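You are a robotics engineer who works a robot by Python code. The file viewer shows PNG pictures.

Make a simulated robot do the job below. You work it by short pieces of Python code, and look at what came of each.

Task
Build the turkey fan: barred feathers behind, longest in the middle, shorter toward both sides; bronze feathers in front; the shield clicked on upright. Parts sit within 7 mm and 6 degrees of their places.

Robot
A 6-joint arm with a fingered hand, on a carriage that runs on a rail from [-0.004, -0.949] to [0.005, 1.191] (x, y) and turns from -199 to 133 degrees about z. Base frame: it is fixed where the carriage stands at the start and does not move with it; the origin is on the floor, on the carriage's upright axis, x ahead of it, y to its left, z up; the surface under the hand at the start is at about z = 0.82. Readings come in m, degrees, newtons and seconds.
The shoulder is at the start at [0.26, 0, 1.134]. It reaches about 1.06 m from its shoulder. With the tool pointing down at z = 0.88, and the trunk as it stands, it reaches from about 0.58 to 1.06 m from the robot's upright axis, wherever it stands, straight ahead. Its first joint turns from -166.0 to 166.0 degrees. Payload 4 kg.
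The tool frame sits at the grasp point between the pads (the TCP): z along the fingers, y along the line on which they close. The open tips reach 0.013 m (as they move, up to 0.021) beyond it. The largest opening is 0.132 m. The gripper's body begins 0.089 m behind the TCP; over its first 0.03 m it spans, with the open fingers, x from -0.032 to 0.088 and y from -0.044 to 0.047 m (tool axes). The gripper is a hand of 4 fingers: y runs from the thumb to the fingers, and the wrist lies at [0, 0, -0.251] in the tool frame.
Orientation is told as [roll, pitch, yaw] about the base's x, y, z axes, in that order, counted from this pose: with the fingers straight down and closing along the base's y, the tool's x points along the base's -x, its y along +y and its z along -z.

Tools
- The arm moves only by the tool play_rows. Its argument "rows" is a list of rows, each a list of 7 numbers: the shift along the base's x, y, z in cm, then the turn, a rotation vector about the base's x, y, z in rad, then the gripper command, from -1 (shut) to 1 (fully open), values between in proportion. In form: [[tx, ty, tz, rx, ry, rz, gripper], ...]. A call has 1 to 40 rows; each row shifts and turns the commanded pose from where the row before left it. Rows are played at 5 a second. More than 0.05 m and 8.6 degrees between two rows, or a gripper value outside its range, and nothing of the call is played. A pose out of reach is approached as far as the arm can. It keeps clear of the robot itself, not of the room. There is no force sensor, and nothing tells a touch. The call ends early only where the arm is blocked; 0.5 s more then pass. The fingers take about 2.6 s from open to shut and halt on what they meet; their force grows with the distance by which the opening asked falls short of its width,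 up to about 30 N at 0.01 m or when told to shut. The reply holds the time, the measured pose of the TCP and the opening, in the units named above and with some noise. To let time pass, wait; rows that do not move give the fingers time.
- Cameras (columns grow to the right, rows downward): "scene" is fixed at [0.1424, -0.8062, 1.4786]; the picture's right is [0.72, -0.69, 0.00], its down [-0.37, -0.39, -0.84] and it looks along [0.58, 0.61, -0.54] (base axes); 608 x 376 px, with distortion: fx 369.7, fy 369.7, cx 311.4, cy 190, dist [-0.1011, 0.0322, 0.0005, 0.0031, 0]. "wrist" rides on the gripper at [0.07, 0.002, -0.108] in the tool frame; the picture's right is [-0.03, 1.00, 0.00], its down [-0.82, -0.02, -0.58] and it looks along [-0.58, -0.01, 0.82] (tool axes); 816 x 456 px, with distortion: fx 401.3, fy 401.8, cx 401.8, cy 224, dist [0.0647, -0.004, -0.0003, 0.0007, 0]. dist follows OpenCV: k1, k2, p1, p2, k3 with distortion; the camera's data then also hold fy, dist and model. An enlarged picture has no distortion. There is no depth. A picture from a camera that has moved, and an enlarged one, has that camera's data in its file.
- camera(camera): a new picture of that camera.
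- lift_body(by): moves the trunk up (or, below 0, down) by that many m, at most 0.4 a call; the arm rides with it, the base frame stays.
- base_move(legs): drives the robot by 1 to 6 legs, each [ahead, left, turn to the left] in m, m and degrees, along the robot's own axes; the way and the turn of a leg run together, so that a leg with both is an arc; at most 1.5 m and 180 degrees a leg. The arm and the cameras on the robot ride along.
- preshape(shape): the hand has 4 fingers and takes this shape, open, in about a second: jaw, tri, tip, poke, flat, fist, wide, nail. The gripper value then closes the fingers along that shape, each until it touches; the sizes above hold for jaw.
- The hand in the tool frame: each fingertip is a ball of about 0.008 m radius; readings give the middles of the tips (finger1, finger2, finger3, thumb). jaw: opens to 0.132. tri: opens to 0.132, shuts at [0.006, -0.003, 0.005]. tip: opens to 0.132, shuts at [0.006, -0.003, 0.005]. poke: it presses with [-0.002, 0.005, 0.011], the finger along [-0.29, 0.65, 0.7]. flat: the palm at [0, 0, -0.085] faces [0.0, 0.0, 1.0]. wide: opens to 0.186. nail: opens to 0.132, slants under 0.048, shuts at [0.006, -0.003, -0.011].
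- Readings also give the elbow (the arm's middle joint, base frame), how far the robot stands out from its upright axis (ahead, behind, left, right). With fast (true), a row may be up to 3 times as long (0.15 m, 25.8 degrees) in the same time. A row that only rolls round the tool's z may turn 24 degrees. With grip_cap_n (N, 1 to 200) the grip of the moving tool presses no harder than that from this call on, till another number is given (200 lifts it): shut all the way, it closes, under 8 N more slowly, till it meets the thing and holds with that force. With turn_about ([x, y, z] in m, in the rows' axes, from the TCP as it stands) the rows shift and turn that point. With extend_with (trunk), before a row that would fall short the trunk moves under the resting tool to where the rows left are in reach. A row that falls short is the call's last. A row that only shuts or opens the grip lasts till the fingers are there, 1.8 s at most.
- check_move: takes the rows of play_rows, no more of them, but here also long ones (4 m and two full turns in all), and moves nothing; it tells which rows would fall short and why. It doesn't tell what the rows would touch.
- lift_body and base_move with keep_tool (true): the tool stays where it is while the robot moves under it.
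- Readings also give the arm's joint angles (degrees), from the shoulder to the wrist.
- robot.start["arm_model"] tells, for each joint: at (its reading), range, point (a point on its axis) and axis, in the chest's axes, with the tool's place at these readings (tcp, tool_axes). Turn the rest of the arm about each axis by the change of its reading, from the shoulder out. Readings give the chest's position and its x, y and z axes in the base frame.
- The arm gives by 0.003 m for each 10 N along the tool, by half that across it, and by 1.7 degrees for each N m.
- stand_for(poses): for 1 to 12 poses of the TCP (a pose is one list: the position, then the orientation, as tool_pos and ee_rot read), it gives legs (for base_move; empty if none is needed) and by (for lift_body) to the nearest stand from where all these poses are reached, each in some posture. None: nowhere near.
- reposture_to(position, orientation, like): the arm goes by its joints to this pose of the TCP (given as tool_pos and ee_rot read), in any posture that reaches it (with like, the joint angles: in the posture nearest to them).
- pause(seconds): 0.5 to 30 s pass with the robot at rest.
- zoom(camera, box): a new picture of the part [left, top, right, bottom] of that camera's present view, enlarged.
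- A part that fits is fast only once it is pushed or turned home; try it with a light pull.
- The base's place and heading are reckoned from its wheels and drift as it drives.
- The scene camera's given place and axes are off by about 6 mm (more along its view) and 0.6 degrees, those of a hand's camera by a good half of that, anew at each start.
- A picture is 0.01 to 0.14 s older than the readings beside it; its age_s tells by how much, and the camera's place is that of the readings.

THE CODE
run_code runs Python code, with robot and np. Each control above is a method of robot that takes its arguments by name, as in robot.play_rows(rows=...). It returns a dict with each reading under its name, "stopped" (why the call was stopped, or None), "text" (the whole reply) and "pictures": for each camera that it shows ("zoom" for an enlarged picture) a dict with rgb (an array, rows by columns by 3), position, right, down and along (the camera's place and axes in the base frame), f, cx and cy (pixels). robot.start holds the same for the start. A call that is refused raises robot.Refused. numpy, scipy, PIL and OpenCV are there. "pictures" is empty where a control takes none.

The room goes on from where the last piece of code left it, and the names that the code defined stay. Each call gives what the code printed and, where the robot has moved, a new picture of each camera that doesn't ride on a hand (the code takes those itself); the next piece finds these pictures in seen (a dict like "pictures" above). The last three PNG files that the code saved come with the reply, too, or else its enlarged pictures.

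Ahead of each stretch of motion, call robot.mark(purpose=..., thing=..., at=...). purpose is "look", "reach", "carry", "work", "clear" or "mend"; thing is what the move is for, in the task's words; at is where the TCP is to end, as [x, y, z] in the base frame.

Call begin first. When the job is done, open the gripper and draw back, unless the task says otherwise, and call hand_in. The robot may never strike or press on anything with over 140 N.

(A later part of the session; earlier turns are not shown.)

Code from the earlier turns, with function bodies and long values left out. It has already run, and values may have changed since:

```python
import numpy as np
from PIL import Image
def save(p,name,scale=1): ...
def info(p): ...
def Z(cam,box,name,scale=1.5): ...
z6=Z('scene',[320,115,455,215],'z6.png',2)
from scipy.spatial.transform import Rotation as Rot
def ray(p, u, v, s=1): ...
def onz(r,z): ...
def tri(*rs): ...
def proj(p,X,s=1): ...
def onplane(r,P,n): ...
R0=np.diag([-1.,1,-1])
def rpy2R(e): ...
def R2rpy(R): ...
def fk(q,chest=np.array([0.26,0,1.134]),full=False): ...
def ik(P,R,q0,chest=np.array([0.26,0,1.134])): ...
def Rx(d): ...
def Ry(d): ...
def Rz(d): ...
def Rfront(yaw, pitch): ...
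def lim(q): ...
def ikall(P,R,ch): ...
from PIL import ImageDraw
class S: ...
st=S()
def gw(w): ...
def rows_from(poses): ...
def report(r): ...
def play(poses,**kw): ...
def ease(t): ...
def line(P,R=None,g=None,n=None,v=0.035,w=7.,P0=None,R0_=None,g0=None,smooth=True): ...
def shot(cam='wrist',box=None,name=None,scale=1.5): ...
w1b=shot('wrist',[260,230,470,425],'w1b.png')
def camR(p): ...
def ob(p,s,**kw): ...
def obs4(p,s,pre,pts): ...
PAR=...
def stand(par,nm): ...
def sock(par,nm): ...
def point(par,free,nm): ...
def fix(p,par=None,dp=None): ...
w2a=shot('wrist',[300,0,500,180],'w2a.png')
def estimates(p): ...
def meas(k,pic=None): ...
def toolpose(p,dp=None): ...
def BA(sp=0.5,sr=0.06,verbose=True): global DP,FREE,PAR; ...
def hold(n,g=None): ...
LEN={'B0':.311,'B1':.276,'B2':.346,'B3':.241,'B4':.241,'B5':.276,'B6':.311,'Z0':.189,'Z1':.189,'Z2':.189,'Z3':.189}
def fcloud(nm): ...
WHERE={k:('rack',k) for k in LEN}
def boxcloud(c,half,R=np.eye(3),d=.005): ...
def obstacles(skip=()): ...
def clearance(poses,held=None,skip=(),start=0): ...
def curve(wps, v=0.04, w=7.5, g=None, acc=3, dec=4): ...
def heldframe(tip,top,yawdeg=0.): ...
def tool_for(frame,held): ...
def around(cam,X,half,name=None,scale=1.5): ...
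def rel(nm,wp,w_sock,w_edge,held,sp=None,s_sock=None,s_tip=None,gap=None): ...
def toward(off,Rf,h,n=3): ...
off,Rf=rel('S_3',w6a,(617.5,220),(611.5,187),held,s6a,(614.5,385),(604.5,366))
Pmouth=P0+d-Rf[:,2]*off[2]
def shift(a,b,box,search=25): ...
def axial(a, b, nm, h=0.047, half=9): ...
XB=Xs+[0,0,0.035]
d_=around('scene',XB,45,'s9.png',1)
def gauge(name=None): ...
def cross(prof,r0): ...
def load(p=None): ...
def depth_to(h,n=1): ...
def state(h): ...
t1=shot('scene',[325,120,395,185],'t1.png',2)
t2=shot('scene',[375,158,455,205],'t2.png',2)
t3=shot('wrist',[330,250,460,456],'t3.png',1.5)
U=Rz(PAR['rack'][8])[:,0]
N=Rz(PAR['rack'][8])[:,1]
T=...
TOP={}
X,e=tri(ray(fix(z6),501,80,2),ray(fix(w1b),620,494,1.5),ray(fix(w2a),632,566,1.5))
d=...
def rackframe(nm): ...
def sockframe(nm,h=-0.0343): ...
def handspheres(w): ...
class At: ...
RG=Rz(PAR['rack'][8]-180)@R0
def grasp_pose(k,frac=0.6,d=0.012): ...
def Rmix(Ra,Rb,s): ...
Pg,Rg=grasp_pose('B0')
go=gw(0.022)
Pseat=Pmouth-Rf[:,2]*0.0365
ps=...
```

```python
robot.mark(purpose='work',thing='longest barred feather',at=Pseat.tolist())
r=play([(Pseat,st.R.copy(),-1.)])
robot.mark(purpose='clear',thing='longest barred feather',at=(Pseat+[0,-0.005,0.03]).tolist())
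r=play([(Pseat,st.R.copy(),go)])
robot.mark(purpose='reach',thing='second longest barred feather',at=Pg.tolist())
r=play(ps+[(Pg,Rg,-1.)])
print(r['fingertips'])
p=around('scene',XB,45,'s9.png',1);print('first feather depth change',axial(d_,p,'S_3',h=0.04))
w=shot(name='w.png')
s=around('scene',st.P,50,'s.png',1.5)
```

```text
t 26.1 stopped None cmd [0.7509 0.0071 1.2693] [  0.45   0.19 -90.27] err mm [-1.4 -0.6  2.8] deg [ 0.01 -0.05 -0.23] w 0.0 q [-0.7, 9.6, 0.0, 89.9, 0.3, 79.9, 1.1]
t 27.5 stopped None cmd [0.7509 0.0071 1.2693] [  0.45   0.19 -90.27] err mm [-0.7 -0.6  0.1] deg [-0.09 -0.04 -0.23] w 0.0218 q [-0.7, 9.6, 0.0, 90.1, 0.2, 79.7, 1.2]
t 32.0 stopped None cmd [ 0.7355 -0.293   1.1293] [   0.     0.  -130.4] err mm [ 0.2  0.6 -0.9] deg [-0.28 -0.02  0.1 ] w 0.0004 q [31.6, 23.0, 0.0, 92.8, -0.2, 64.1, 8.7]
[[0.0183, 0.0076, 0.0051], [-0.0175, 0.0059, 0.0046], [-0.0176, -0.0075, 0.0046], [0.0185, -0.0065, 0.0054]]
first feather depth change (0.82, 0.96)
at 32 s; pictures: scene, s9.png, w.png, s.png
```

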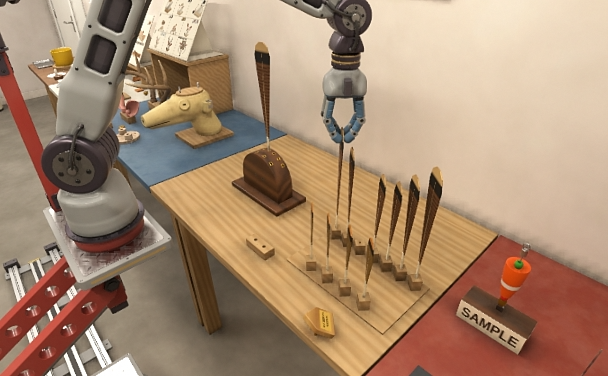

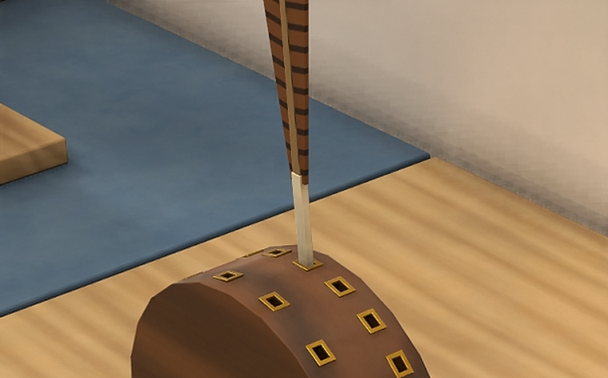

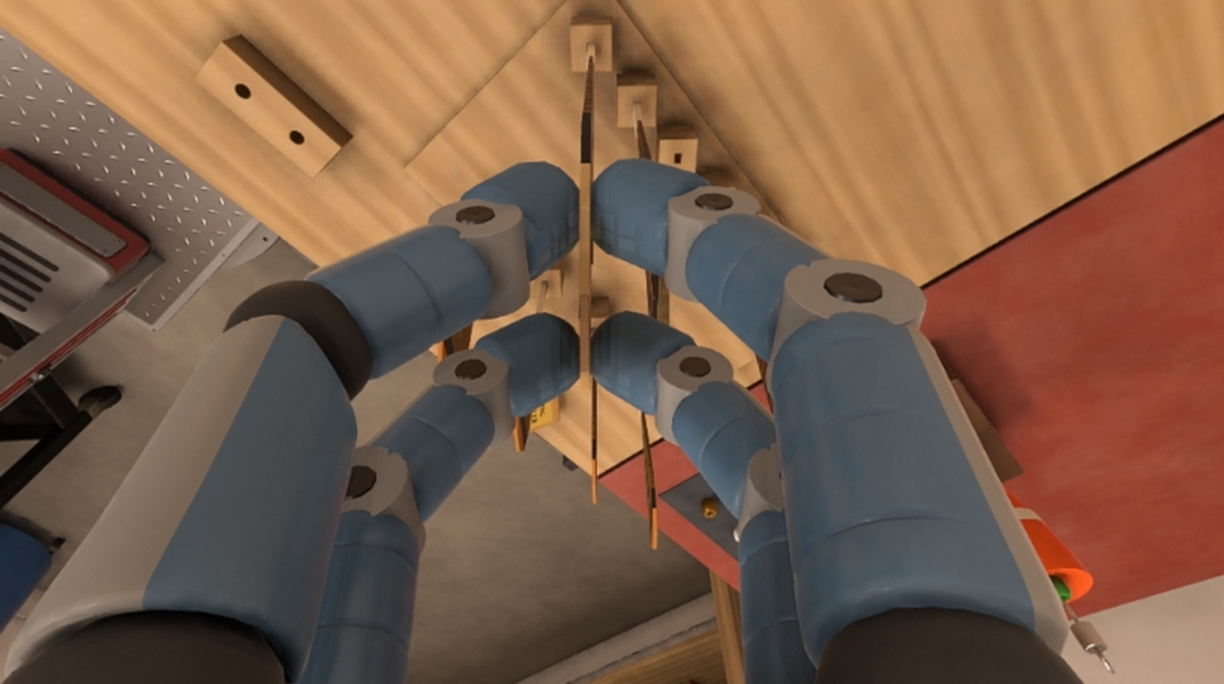

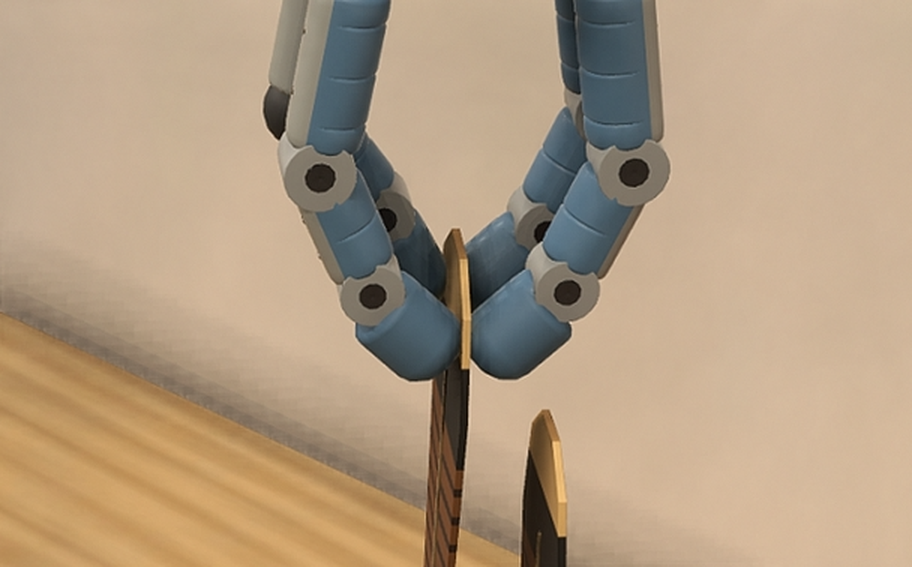

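```python
def take(k):
    P,R=meas(len(st.log));X=stand(PAR,k)-[0,0,.028]
    tip=R.T@(X-P);print('tip in tool, in the stand',tip*1e3)
    WHERE[k]=('hand',None)
    return (k,*heldframe(np.array([tip[0],-0.0028*tip[2]/0.335,tip[2]]),[tip[0],-0.0005,0.005]))
held=take('B0');SN='S_4'
Pt,Rt=tool_for(sockframe(SN,0.011),held);ax=sockframe(SN)[1][:,2];print(Pt,R2rpy(Rt))
P0=st.P.copy();Ra=st.R.copy()
ps=curve([(P0+[0,0,0.045],Ra),([0.705,-0.23,1.255],Rmix(Ra,Rt,0.15)),([0.668,-0.09,1.305],Rmix(Ra,Rt,0.55)),([0.672,0.06,1.30],Rmix(Ra,Rt,0.92)),(Pt+[-0.04,0,0]+ax*0.018,Rt),(Pt,Rt)],v=0.038,acc=3,dec=4)
clearance(ps,held,start=2)
print(robot.check_move(rows=rows_from(ps))['text'])
```

```text
tip in tool, in the stand [  1.0401  -3.5401 300.0186]
[0.7514 0.1103 1.2689] [  0.3899 -14.9047 -90.2025]
19 rows; [(('held', 'stands'), 8, 2), (('held', 'mount'), 12, 18), (('held', 'B2'), 20, 18), (('held', 'B1'), 21, 2), (('held', 'table'), 40, 2)]
every row is in reach
fingertips at the last pose, as now bent (base frame): [[0.759, 0.126, 1.26], [0.758, 0.092, 1.269], [0.745, 0.092, 1.269], [0.746, 0.126, 1.26]]
at 32 s; pictures: scene
```

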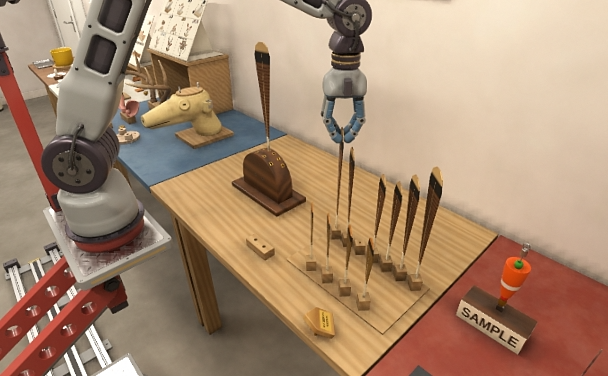

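```python
robot.mark(purpose='carry',thing='second longest barred feather',at=(Pt-ax*0.045).tolist())
r=play(ps)
def look(SN):
    Xs=sock(PAR,SN)[0]
    return around('wrist',Xs,60,'wa.png'),around('scene',Xs,30,'sa.png',2)
wa,sa=look(SN)
print('pred sock',proj(fix(wa),sock(PAR,SN)[0],1.5),proj(fix(sa),sock(PAR,SN)[0],2))
```

```text
t 36.3 stopped None cmd [0.7514 0.1103 1.2689] [  0.39 -14.9  -90.2 ] err mm [0.4 0.2 1.2] deg [ 0.2  -0.11 -0.17] w 0.0004 q [-19.6, 14.2, 0.0, 85.3, -14.0, 85.3, 21.7]
pred sock [[613.8508 269.227 ]] [[601.3776 382.578 ]]
at 36 s; pictures: scene, wa.png, sa.png
```

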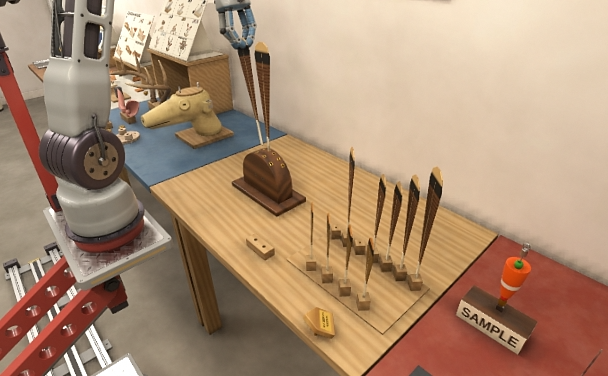

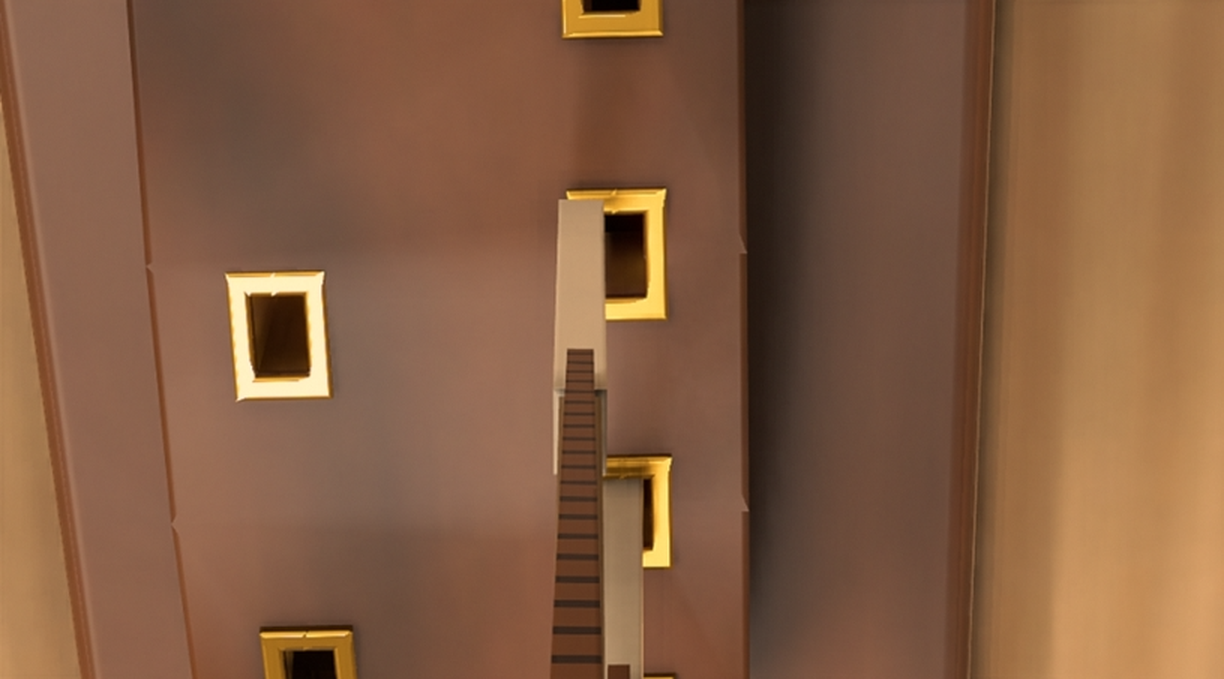

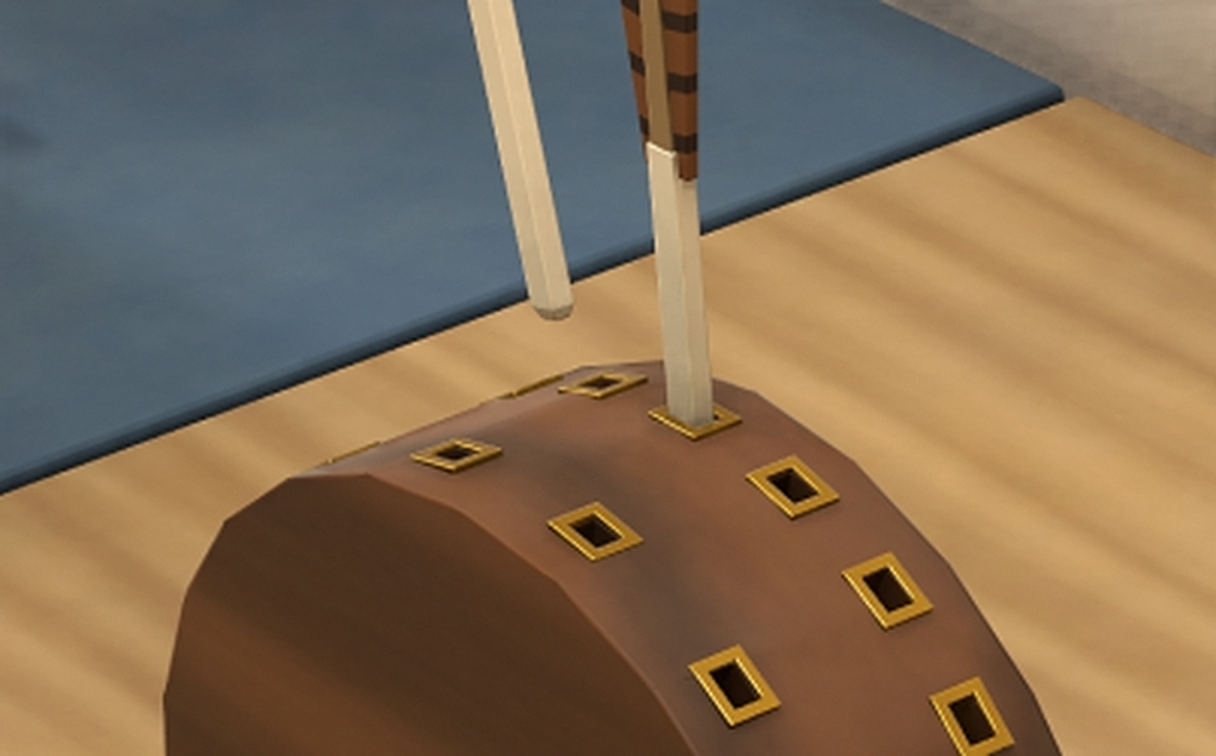

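```python
ob(wa,1.5,S_4=(618.2,254.7),F_2=(279.5,335.5)); ob(sa,2,S_4=(602,383))
off,Rf=rel(SN,wa,(618.2,254.7),(581.5,200),held,sa,(602,383),(554.5,314))
```

```text
sock vs model [ 1.22 -0.44  0.  ] gap kin 11.8 offset u,n,s [ 3.66  3.   11.82]
gap scene 11.7 resid px [ 1.3 -0.7] offset [ 3.64  3.01 11.72]
tilt deg about u,n,s [-0.05 -0.22 -0.2 ] tip in tool [ 0.0045 -0.0057  0.3001]
at 36 s; pictures: none, as the robot has not moved
```

```python
r=play(toward(off,Rf,0.003))
wa,sa=look(SN)
```

```text
t 37.3 stopped None cmd [0.7544 0.1045 1.2615] [  0.39 -14.9  -90.2 ] err mm [ 0.8 -0.   0.5] deg [ 0.2  -0.11 -0.17] w 0.0004 q [-18.9, 14.3, 0.0, 86.4, -14.1, 83.9, 21.2]
at 37 s; pictures: scene, wa.png, sa.png
```

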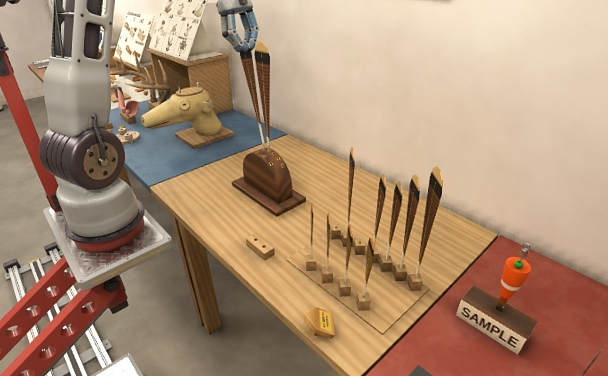

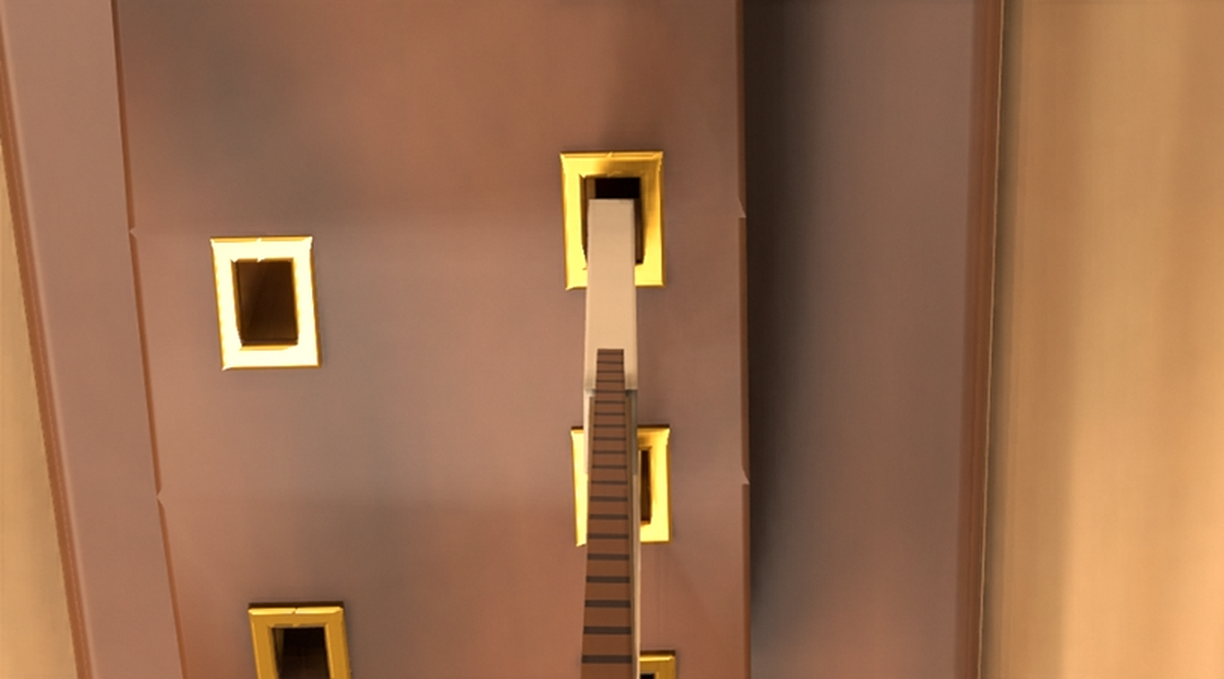

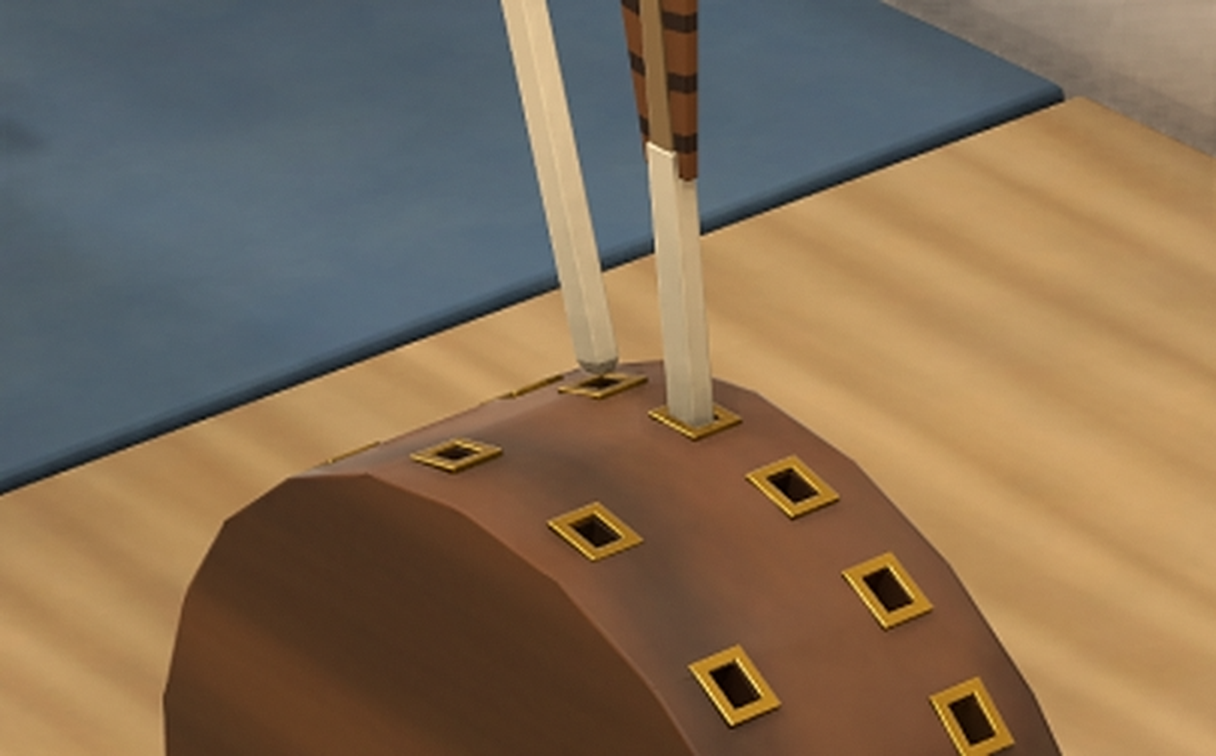

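```python
off,Rf=rel(SN,wa,(614,220),(611.5,199),held,sa,(602,383),(600,368))
def insert(off,Rf,thing,depth=0.0385):
    global Pmouth
    P0=st.P.copy();d=Rf@np.array([-off[0],-off[1],0]);Pmouth=P0+d-Rf[:,2]*off[2]
    hs=([0.5*off[2]+0.002,0.003] if off[2]>0.006 else [0.002])+[-0.001,-0.006,-0.014,-0.023,-0.031,-0.036,-depth]
    robot.mark(purpose='work',thing=thing,at=(Pmouth-Rf[:,2]*depth).tolist())
    return play([(Pmouth+Rf[:,2]*h,st.R.copy(),st.g) for h in hs])
def seated(SN,name='sa.png'):
    X,Rf=sockframe(SN,0.02);p=around('scene',X,36)
    im=Image.fromarray(p['rgb']).resize((1216,756),Image.LANCZOS);dr=ImageDraw.Draw(im)
    for k,(w_,nm) in list(WHERE.items())+[(None,('sock',SN))]:
        if w_!='sock': continue
        X,Rf=sockframe(nm,0.0385)
        for sg in (-1,1):
            a,b=proj(fix(p),[X+Rf[:,0]*sg*0.007,X+Rf[:,0]*sg*0.012],2);dr.line([*a,*b],fill=(0,255,0),width=1)
    im.save(name);return p
r=insert(off,Rf,'second longest barred feather')
p=seated(SN);wa=around('wrist',sock(PAR,SN)[0],60,'wa.png',1)
```

```text
sock vs model [ 2.16 -0.47 -0.  ] gap kin 2.4 offset u,n,s [-0.77  0.11  2.42]
gap scene 2.5 resid px [ 0.6 -0.2] offset [-0.75  0.11  2.52]
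tilt deg about u,n,s [-0.1  -0.23 -0.11] tip in tool [ 0.0046 -0.0058  0.2999]
t 39.1 stopped None cmd [0.7545 0.0947 1.2216] [  0.39 -14.9  -90.2 ] err mm [0.4 1.4 4.2] deg [ 0.2  -0.2  -0.14] w 0.0004 q [-17.9, 14.6, 0.0, 91.6, -14.5, 78.3, 21.8]
at 39 s; pictures: scene, sa.png, wa.png
```

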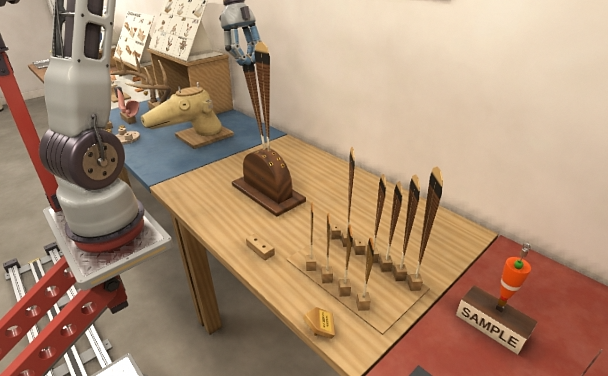

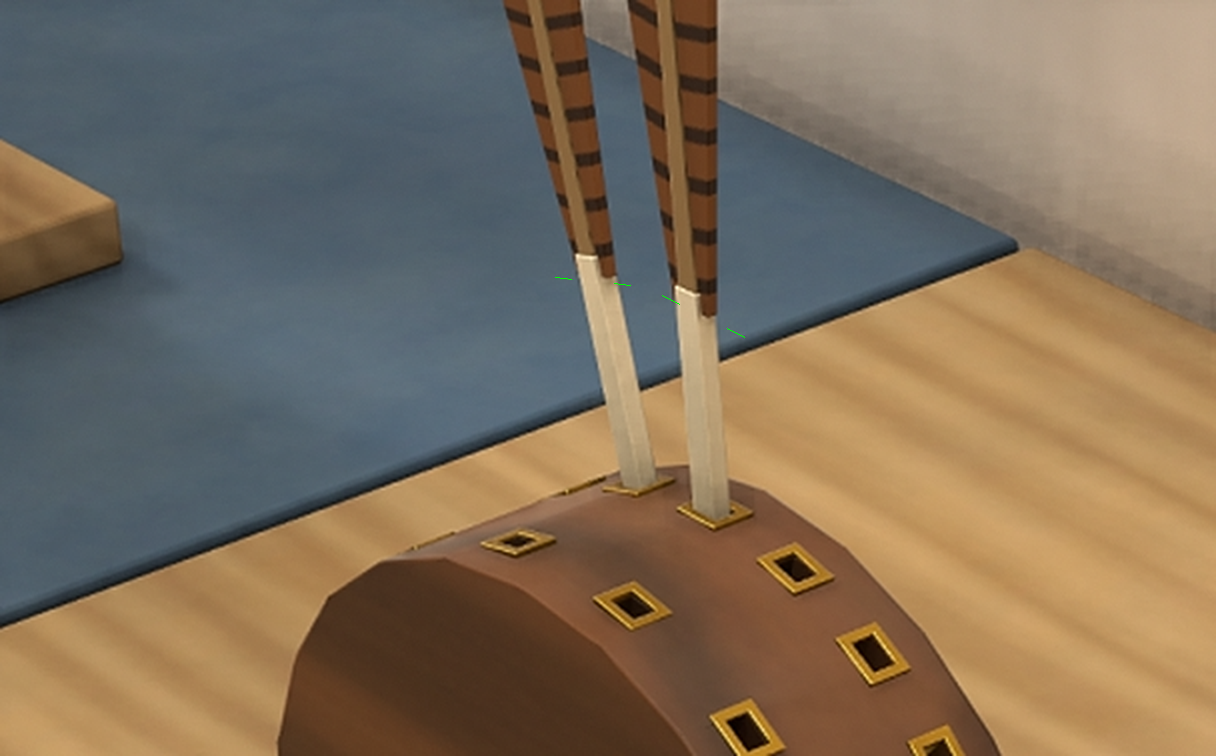

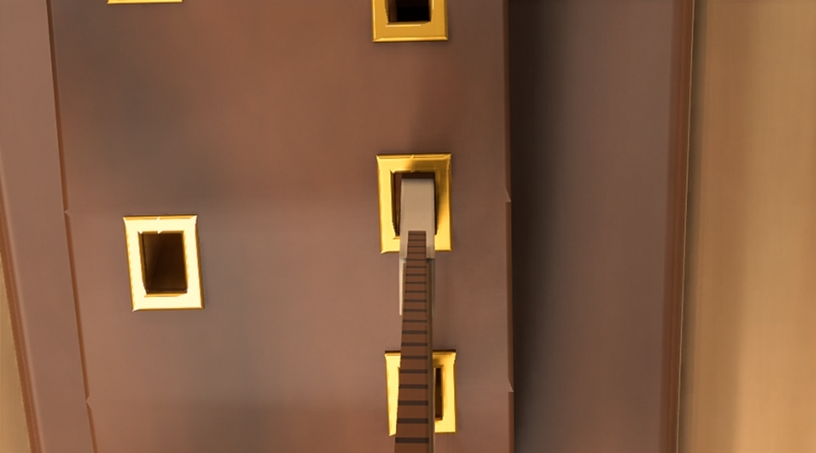

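```python
def seated(SN,name='sa.png',half=36):
    X,Rf=sockframe(SN,0.02);p=around('scene',X,half)
    im=Image.fromarray(p['rgb']).resize((1216,756),Image.LANCZOS);dr=ImageDraw.Draw(im)
    for k,(w_,nm) in list(WHERE.items())+[(None,('sock',SN))]:
        if w_!='sock': continue
        X,Rf=sockframe(nm,0.0395)
        for sg in (-1,1):
            a,b=proj(fix(p),[X+Rf[:,0]*sg*0.007,X+Rf[:,0]*sg*0.012],2);dr.line([*a,*b],fill=(0,255,0),width=1)
    im.save(name);return p
def release_and_pick(ps,thing_old,thing_new,Pg,Rg,gopen,close=True):
    robot.mark(purpose='clear',thing=thing_old,at=ps[2][0].tolist())
    play([(st.P.copy(),st.R.copy(),gopen)])
    robot.mark(purpose='reach',thing=thing_new,at=Pg.tolist())
    r=play(ps+([(Pg,Rg,-1.)] if close else []));print(r['fingertips']);return r
WHERE['B0']=('sock','S_4')
Pg,Rg=grasp_pose('B6');ax=Rf[:,2];Ra=st.R.copy()
with At((st.P,st.R,go)):
    ps=curve([(st.P+ax*0.04,Ra),([0.745,0.07,1.315],Rmix(Ra,Rg,0.15)),([0.738,-0.04,1.325],Rmix(Ra,Rg,0.35)),([0.73,-0.35,1.25],Rmix(Ra,Rg,0.85)),(Pg+[0,0.018,0.06],Rg),(Pg+[0,0,0.024],Rg),(Pg,Rg)],v=0.045)
    clearance(ps)
chk=robot.check_move(rows=rows_from(ps))['text'];print(chk)
```

```text
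22 rows; [(('hand', 'B0'), 7, 0), (('hand', 'B6'), 9, 21), (('hand', 'B5'), 13, 21), (('hand', 'B2'), 27, 5)]
every row is in reach
fingertips at the last pose, as now bent (base frame): [[0.747, -0.531, 1.127], [0.723, -0.558, 1.126], [0.715, -0.551, 1.127], [0.74, -0.523, 1.127]]
at 39 s; pictures: scene
```

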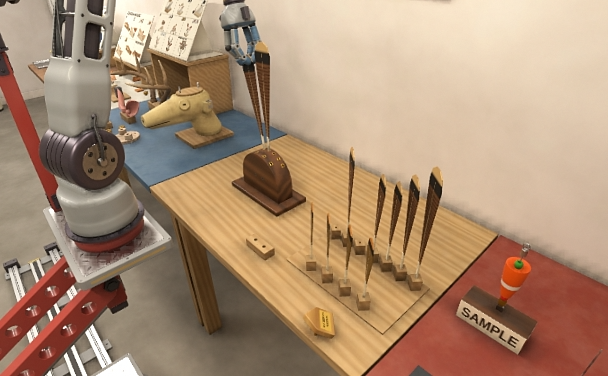

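```python
r=release_and_pick(ps,'second longest barred feather','other second longest barred feather',Pg,Rg,go)
w=shot(name='w.png',scale=1)
held=take('B6');SN='S_2'
def sag(held,ang):
    # the feather sags in the pinch when tilted: about 3.3 mm per 15 degrees at 0.3 m
    tip=held[1]+np.array([0.0033*np.sin(np.radians(ang))/0.2588*(held[1][2]/0.3)**2.5,-0.0012,0])
    return (held[0],*heldframe(tip,[held[1][0],-0.0005,0.005]))
held2=sag(held,-15)
Pt,Rt=tool_for(sockframe(SN,0.010),held2);ax=sockframe(SN)[1][:,2];print(Pt,R2rpy(Rt))
P0=st.P.copy();Ra=st.R.copy()
ps=curve([(P0+[0,0,0.045],Ra),([0.70,-0.555,1.215],Ra),([0.672,-0.47,1.275],Rmix(Ra,Rt,0.1)),([0.675,-0.3,1.30],Rmix(Ra,Rt,0.45)),(Pt+[-0.025,-0.045,0.012],Rmix(Ra,Rt,0.95)),(Pt,Rt)],v=0.04)
clearance(ps,held,start=2)
print(robot.check_move(rows=rows_from(ps))['text'])
```

```text
t 40.7 stopped None cmd [0.7545 0.0947 1.2216] [  0.39 -14.9  -90.2 ] err mm [0.2 1.3 1.8] deg [ 0.2  -0.11 -0.17] w 0.0214 q [-17.8, 14.6, 0.0, 91.9, -14.5, 78.0, 21.8]
t 46.8 stopped None cmd [ 0.7309 -0.5409  1.1298] [   0.     0.  -130.4] err mm [-1.4 -0.7 -0.8] deg [-0.14 -0.01  0.1 ] w 0.0 q [49.1, 47.2, 0.0, 50.7, 0.0, 82.0, -8.6]
[[0.0189, 0.0062, 0.0039], [-0.0176, 0.0068, 0.0045], [-0.0181, -0.0056, 0.0051], [0.0192, -0.0058, 0.0038]]
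tip in tool, in the stand [  1.8572   2.4019 299.8635]
[ 0.7507 -0.0968  1.2671] [  0.6249  15.5452 -90.1953]
19 rows; [(('held', 'stands'), 10, 2), (('held', 'mount'), 11, 18), (('held', 'B5'), 12, 4), (('held', 'B2'), 17, 18), (('held', 'B1'), 30, 9), (('held', 'B4'), 36, 5), (('held', 'B3'), 38, 7)]
every row is in reach
fingertips at the last pose, as now bent (base frame): [[0.757, -0.079, 1.269], [0.758, -0.113, 1.258], [0.746, -0.113, 1.258], [0.745, -0.078, 1.269]]
at 47 s; pictures: scene, w.png
```

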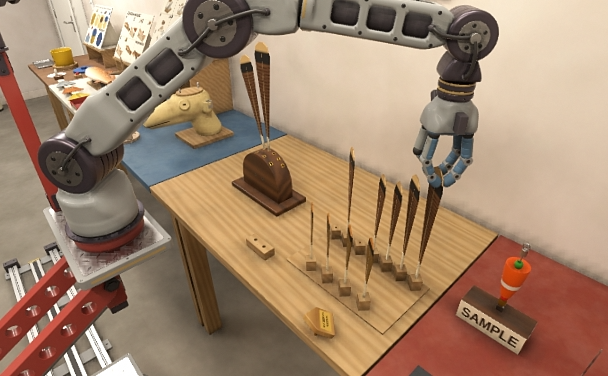

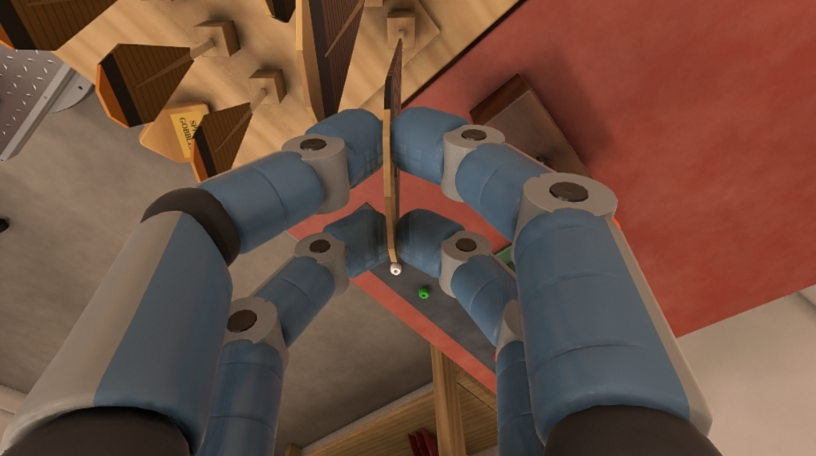

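```python
def take(k):
    P,R=meas(len(st.log));X=stand(PAR,k)-[0,0,.028]
    tip=R.T@(X-P);print('tip in tool, in the stand',tip*1e3)
    WHERE[k]=('hand',None)
    return (k,*heldframe(tip,[tip[0],-0.0005,0.005]))
def sag(held,ang):
    tip=held[1]+np.array([0.0033*np.sin(np.radians(ang))/0.2588*(held[1][2]/0.3)**2.5,-0.002,0])
    return (held[0],*heldframe(tip,[held[1][0],-0.0005,0.005]))
held0=take('B6');held=sag(held0,-15)
Pt,Rt=tool_for(sockframe(SN,0.010),held)
ps=curve([(P0+[0,0,0.045],Ra),([0.69,-0.562,1.215],Ra),([0.668,-0.47,1.275],Rmix(Ra,Rt,0.1)),([0.675,-0.3,1.30],Rmix(Ra,Rt,0.45)),(Pt+[-0.025,-0.045,0.012],Rmix(Ra,Rt,0.95)),(Pt,Rt)],v=0.04)
clearance(ps,held0,start=2)
robot.mark(purpose='carry',thing='other second longest barred feather',at=(Pt-ax*0.045).tolist())
r=play(ps)
wa,sa=look(SN)
print('pred sock',proj(fix(wa),sock(PAR,SN)[0],1.5),proj(fix(sa),sock(PAR,SN)[0],2))
```

```text
tip in tool, in the stand [  1.8572   2.4019 299.8635]
19 rows; [(('held', 'stands'), 10, 2), (('held', 'mount'), 11, 18), (('held', 'B2'), 17, 18), (('held', 'B5'), 20, 3), (('held', 'B1'), 31, 9), (('held', 'B4'), 39, 6), (('held', 'B3'), 40, 7)]
t 50.9 stopped None cmd [ 0.7507 -0.0968  1.2671] [ -0.18  15.55 -90.2 ] err mm [-0.3 -0.3  0. ] deg [-0.15  0.02 -0.19] w 0.0006 q [18.4, 13.9, 0.0, 86.2, 14.5, 85.0, -19.9]
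pred sock [[612.8139 264.404 ]] [[609.6518 383.6955]]
at 51 s; pictures: scene, wa.png, sa.png
```

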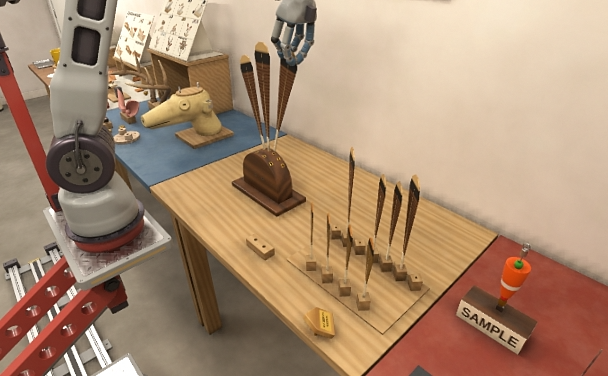

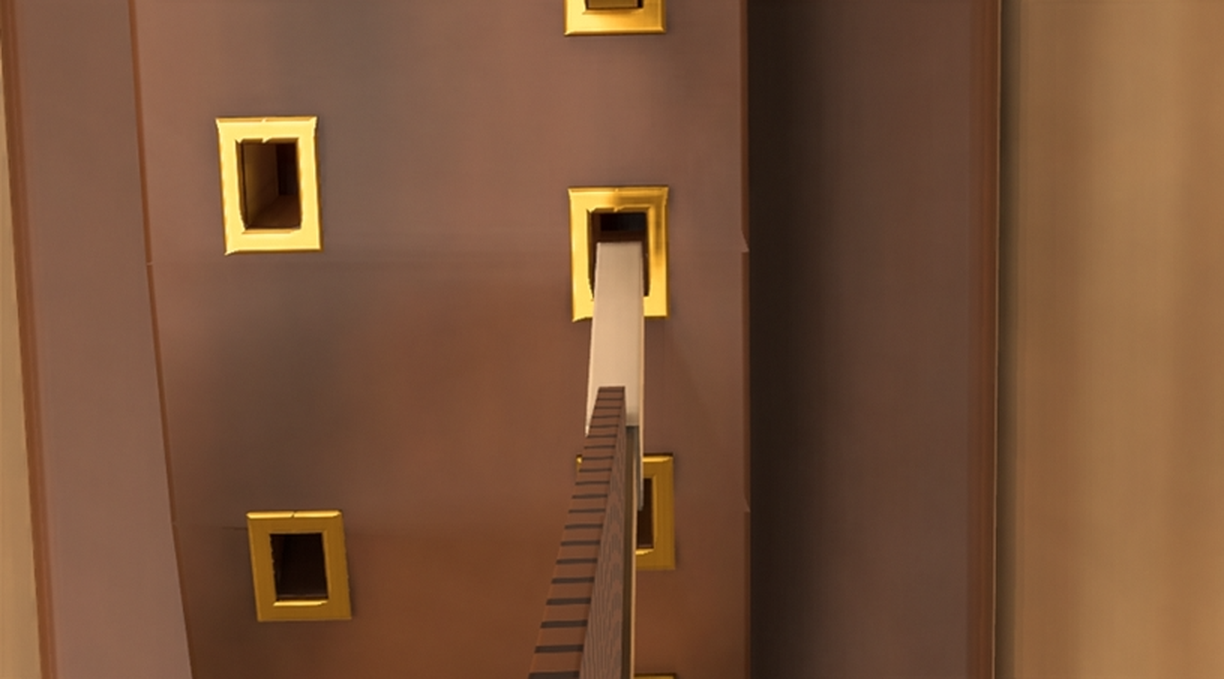

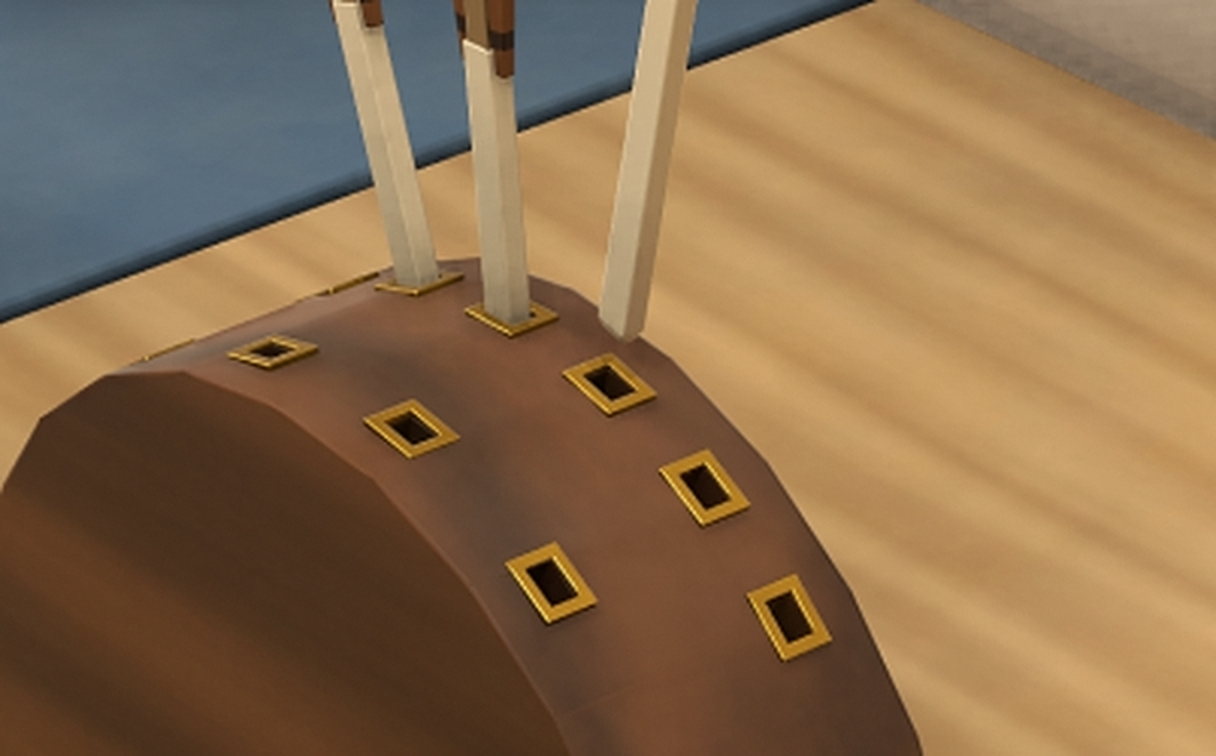

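```python
ob(wa,1.5,S_2=(619.2,252.7),F_1=(269.5,184),F_0=(299.5,566))
off,Rf=rel(SN,wa,(619.2,252.7),(619.5,242),held,sa,(609,384),(621,327))
if np.abs(off[:2]).max()<0.0015:
    r=insert(off,Rf,'other second longest barred feather')
    p=seated(SN);wa=around('wrist',sock(PAR,SN)[0],60,'wa.png',1)
```

```text
sock vs model [ 0.98 -0.61  0.  ] gap kin 10.1 offset u,n,s [-0.32 -0.2  10.11]
gap scene 10.8 resid px [-1.6  0.2] offset [-0.2  -0.21 10.81]
tilt deg about u,n,s [-0.08  0.26 -0.21] tip in tool [0.0012 0.0003 0.2992]
t 53.2 stopped None cmd [ 0.7506 -0.0839  1.2195] [ -0.18  15.55 -90.2 ] err mm [ 0.  -1.3  4.5] deg [-0.25 -0.26 -0.27] w 0.0007 q [17.2, 14.1, 0.0, 92.7, 15.0, 78.2, -20.5]
at 53 s; pictures: scene, sa.png, wa.png
```

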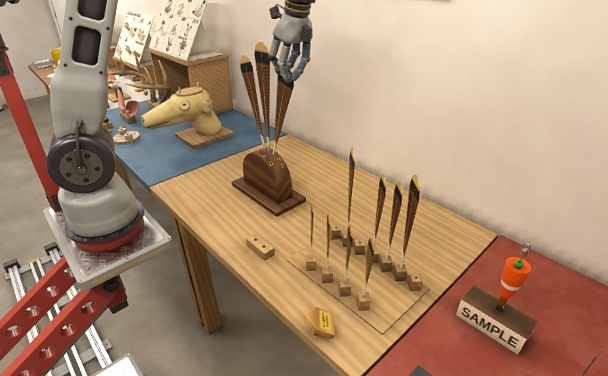

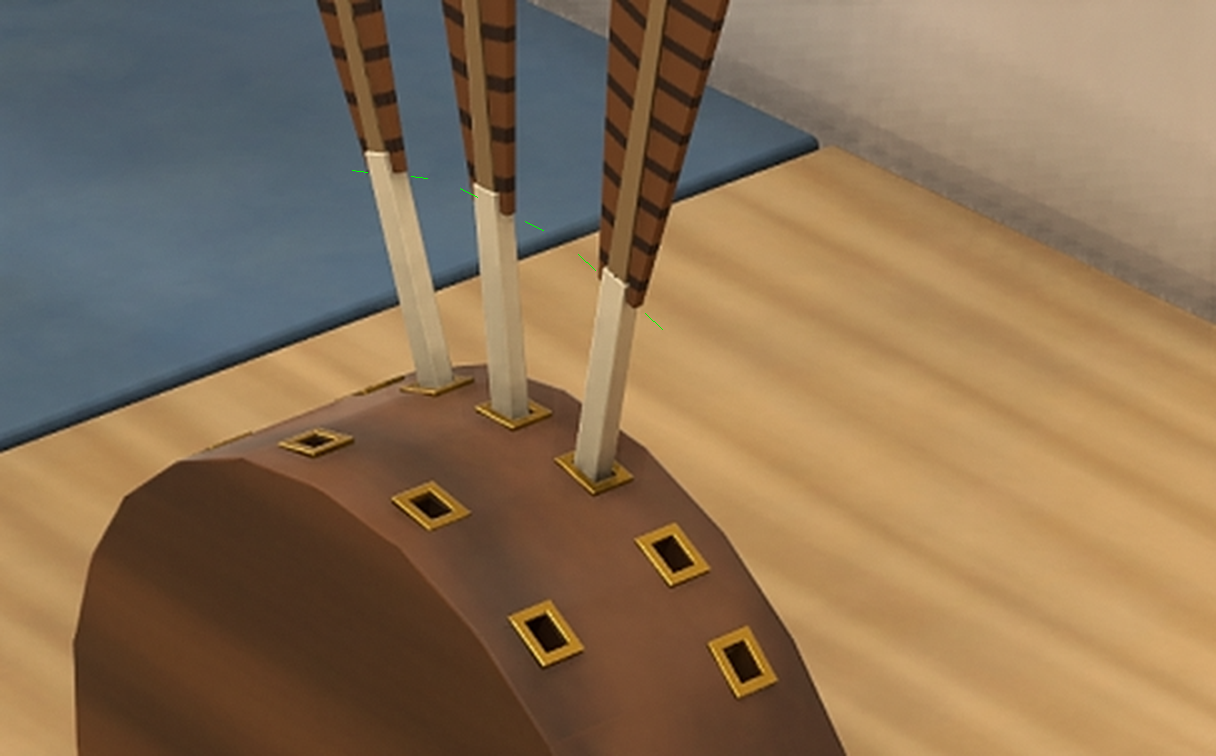

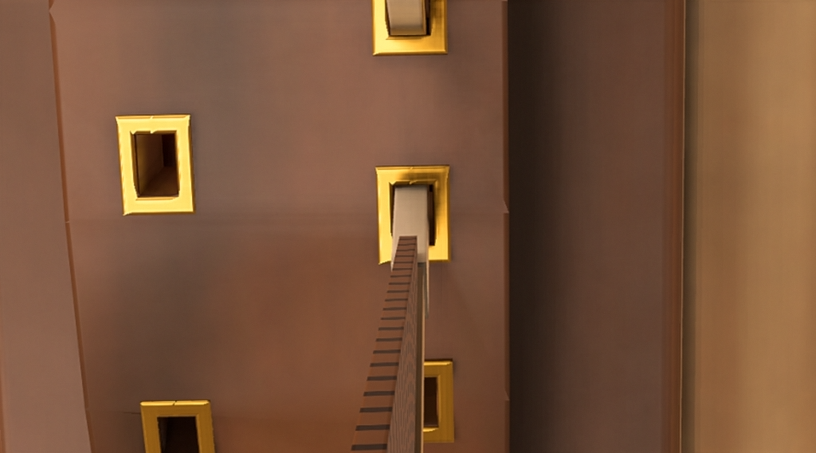

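```python
WHERE['B6']=('sock','S_2')
O=obstacles()
def tilted(k,t,d=0.010,du=0.,frac=1.0):
    P,R=grasp_pose(k,frac,d);Rt_=Rot.from_rotvec(-N*np.radians(t)).as_matrix()@R
    ball=P-[0,0,0.005]+U*du
    return ball-Rt_[:,2]*0.005,Rt_
for t in (0,10,15,20,25):
    for du in (0,-0.003):
        P,R=tilted('B4',t,0.011,du);out=[]
        for w_ in (0,0.008,0.014,0.02):
            hs=handspheres(w_);out.append(round((O['B3'].query(hs[:,:3]@R.T+P)[0]-hs[:,3]).min()*1e3,1))
        c=[(P+R@[sx*.018,0,.005]-TOP['B4']) for sx in (1,-1)]
        print(t,du,'z.U',round(R[:,2]@U,2),out,[(round(x@U*1e3),round(-x[2]*1e3)) for x in c])
for t in (15,20):
    Rk=Rx(45+t)@Rz(-90)@R0;P=sock(PAR,'S_0')[0]+sockframe('S_0')[1][:,2]*0.24
    print(ik(P,Rk,[40,36,0,83,33,92,-48]))
```

```text
0 0 z.U 0.0 [np.float64(1.8), np.float64(-1.2), np.float64(-2.9), np.float64(-4.9)] [(18, 16), (-18, 16)]
0 -0.003 z.U 0.0 [np.float64(2.4), np.float64(-0.5), np.float64(-3.1), np.float64(-5.2)] [(15, 16), (-21, 16)]
10 0 z.U 0.17 [np.float64(3.7), np.float64(0.3), np.float64(-1.7), np.float64(-4.0)] [(18, 13), (-17, 19)]
10 -0.003 z.U 0.17 [np.float64(4.2), np.float64(1.1), np.float64(-0.7), np.float64(-2.8)] [(15, 13), (-20, 19)]
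15 0 z.U 0.26 [np.float64(4.2), np.float64(1.2), np.float64(-0.8), np.float64(-2.9)] [(18, 11), (-17, 21)]
15 -0.003 z.U 0.26 [np.float64(5.0), np.float64(2.3), np.float64(0.4), np.float64(-1.5)] [(15, 11), (-20, 21)]
20 0 z.U 0.34 [np.float64(5.0), np.float64(2.3), np.float64(0.1), np.float64(-2.1)] [(17, 10), (-17, 22)]
20 -0.003 z.U 0.34 [np.float64(6.0), np.float64(3.6), np.float64(1.6), np.float64(-0.5)] [(14, 10), (-20, 22)]
25 0 z.U 0.42 [np.float64(5.9), np.float64(3.3), np.float64(1.2), np.float64(-1.1)] [(17, 8), (-16, 24)]
25 -0.003 z.U 0.42 [np.float64(7.2), np.float64(4.7), np.float64(2.7), np.float64(0.4)] [(14, 8), (-19, 24)]
(array([ 42.1,  43.8,   0. ,  79.1,  41.2, 102.4, -50.4]), 0.0)
(array([ 42.7,  46. ,   0. ,  78.1,  43.8, 105.8, -50.8]), 0.0)
at 53 s; pictures: none, as the robot has not moved
```

```python
Pg,Rg=grasp_pose('B1');ax=Rf[:,2];Ra=st.R.copy()
with At((st.P,st.R,go)):
    ps=curve([(st.P+ax*0.035,Ra),([0.74,-0.2,1.225],Rmix(Ra,Rg,0.5)),(Pg+[0,0.016,0.06],Rg),(Pg+[0,0,0.024],Rg),(Pg,Rg)],v=0.04)
    clearance(ps)
r=release_and_pick(ps,'other second longest barred feather','third longest barred feather',Pg,Rg,go)
w=shot(name='w.png',scale=1)
def sag(held,ang):
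    tip=held[1]+np.array([0.0018*np.sin(np.radians(ang))/0.2588*(held[1][2]/0.3)**2.5,-0.002,0])
    return (held[0],*heldframe(tip,[held[1][0],-0.0005,0.005]))
SN='S_5';held0=take('B1');held=sag(held0,30)
Pt,Rt=tool_for(sockframe(SN,0.010),held);ax=sockframe(SN)[1][:,2];print(Pt,R2rpy(Rt))
P0=st.P.copy();Ra=st.R.copy()
ps=curve([(P0+[0,0,0.045],Ra),([0.70,-0.26,1.205],Rmix(Ra,Rt,0.12)),([0.662,-0.10,1.255],Rmix(Ra,Rt,0.42)),([0.665,0.10,1.245],Rmix(Ra,Rt,0.85)),(Pt+[-0.05,0,0]+ax*0.018,Rt),(Pt,Rt)],v=0.04)
clearance(ps,held0,start=2)
print(robot.check_move(rows=rows_from(ps))['text'])
```

```text
13 rows; [(('hand', 'B1'), 9, 11), (('hand', 'B6'), 10, 0), (('hand', 'B2'), 40, 0)]
t 54.7 stopped None cmd [ 0.7506 -0.0839  1.2195] [ -0.18  15.55 -90.2 ] err mm [0.6 1.3 0.4] deg [-0.15 -0.17 -0.34] w 0.022 q [17.0, 14.1, 0.0, 93.1, 15.0, 77.8, -20.5]
t 59.0 stopped None cmd [ 0.7317 -0.3317  1.095 ] [   0.     0.  -130.4] err mm [ 1.8 -0.3  1.8] deg [ 0.3  -0.26 -0.1 ] w 0.0003 q [35.1, 27.0, 0.0, 91.7, 0.3, 61.2, 5.3]
[[0.0184, 0.0069, 0.0054], [-0.0182, 0.0077, 0.0048], [-0.018, -0.0054, 0.0048], [0.0193, -0.0057, 0.0051]]
tip in tool, in the stand [ -2.7407   1.0391 267.391 ]
[0.7517 0.1933 1.1985] [  0.1012 -30.3789 -90.2037]
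21 rows; [(('held', 'stands'), 8, 2), (('held', 'mount'), 11, 20), (('held', 'B0'), 18, 20)]
every row is in reach
fingertips at the last pose, as now bent (base frame): [[0.759, 0.206, 1.186], [0.759, 0.175, 1.204], [0.747, 0.175, 1.204], [0.747, 0.207, 1.185]]
at 59 s; pictures: scene, w.png
```

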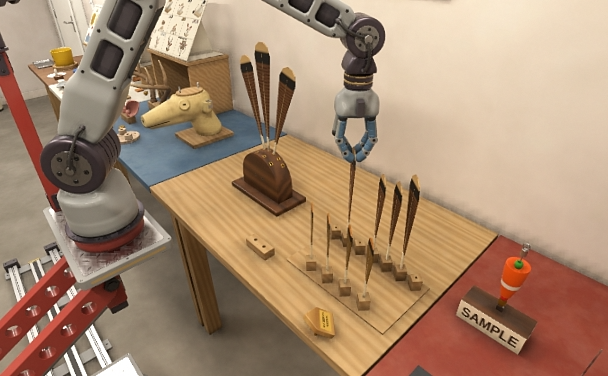

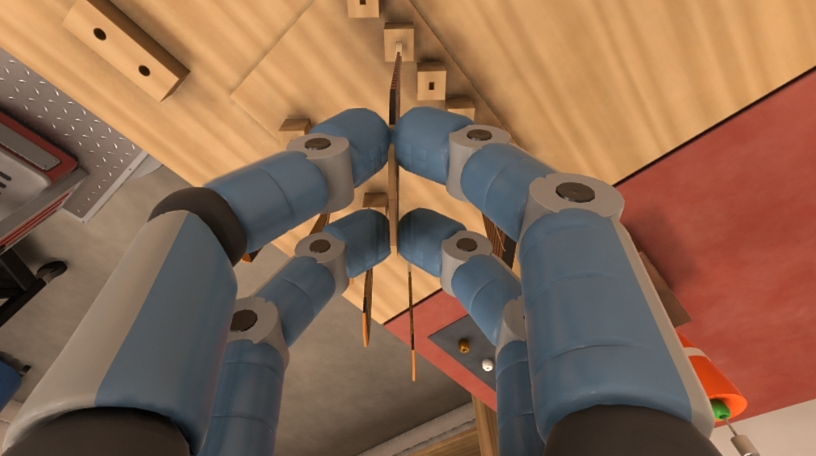

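```python
robot.mark(purpose='carry',thing='third longest barred feather',at=(Pt-ax*0.045).tolist())
r=play(ps)
wa,sa=look(SN)
print('pred sock',proj(fix(wa),sock(PAR,SN)[0],1.5),proj(fix(sa),sock(PAR,SN)[0],2))
```

```text
t 63.6 stopped None cmd [0.7517 0.1933 1.1985] [  0.1  -30.38 -90.2 ] err mm [1.1 0.1 0.6] deg [0.08 0.   0.2 ] w 0.0003 q [-33.1, 25.5, 0.0, 83.5, -25.2, 88.9, 37.7]
pred sock [[612.8243 335.8191]] [[620.7335 379.6453]]
at 64 s; pictures: scene, wa.png, sa.png
```

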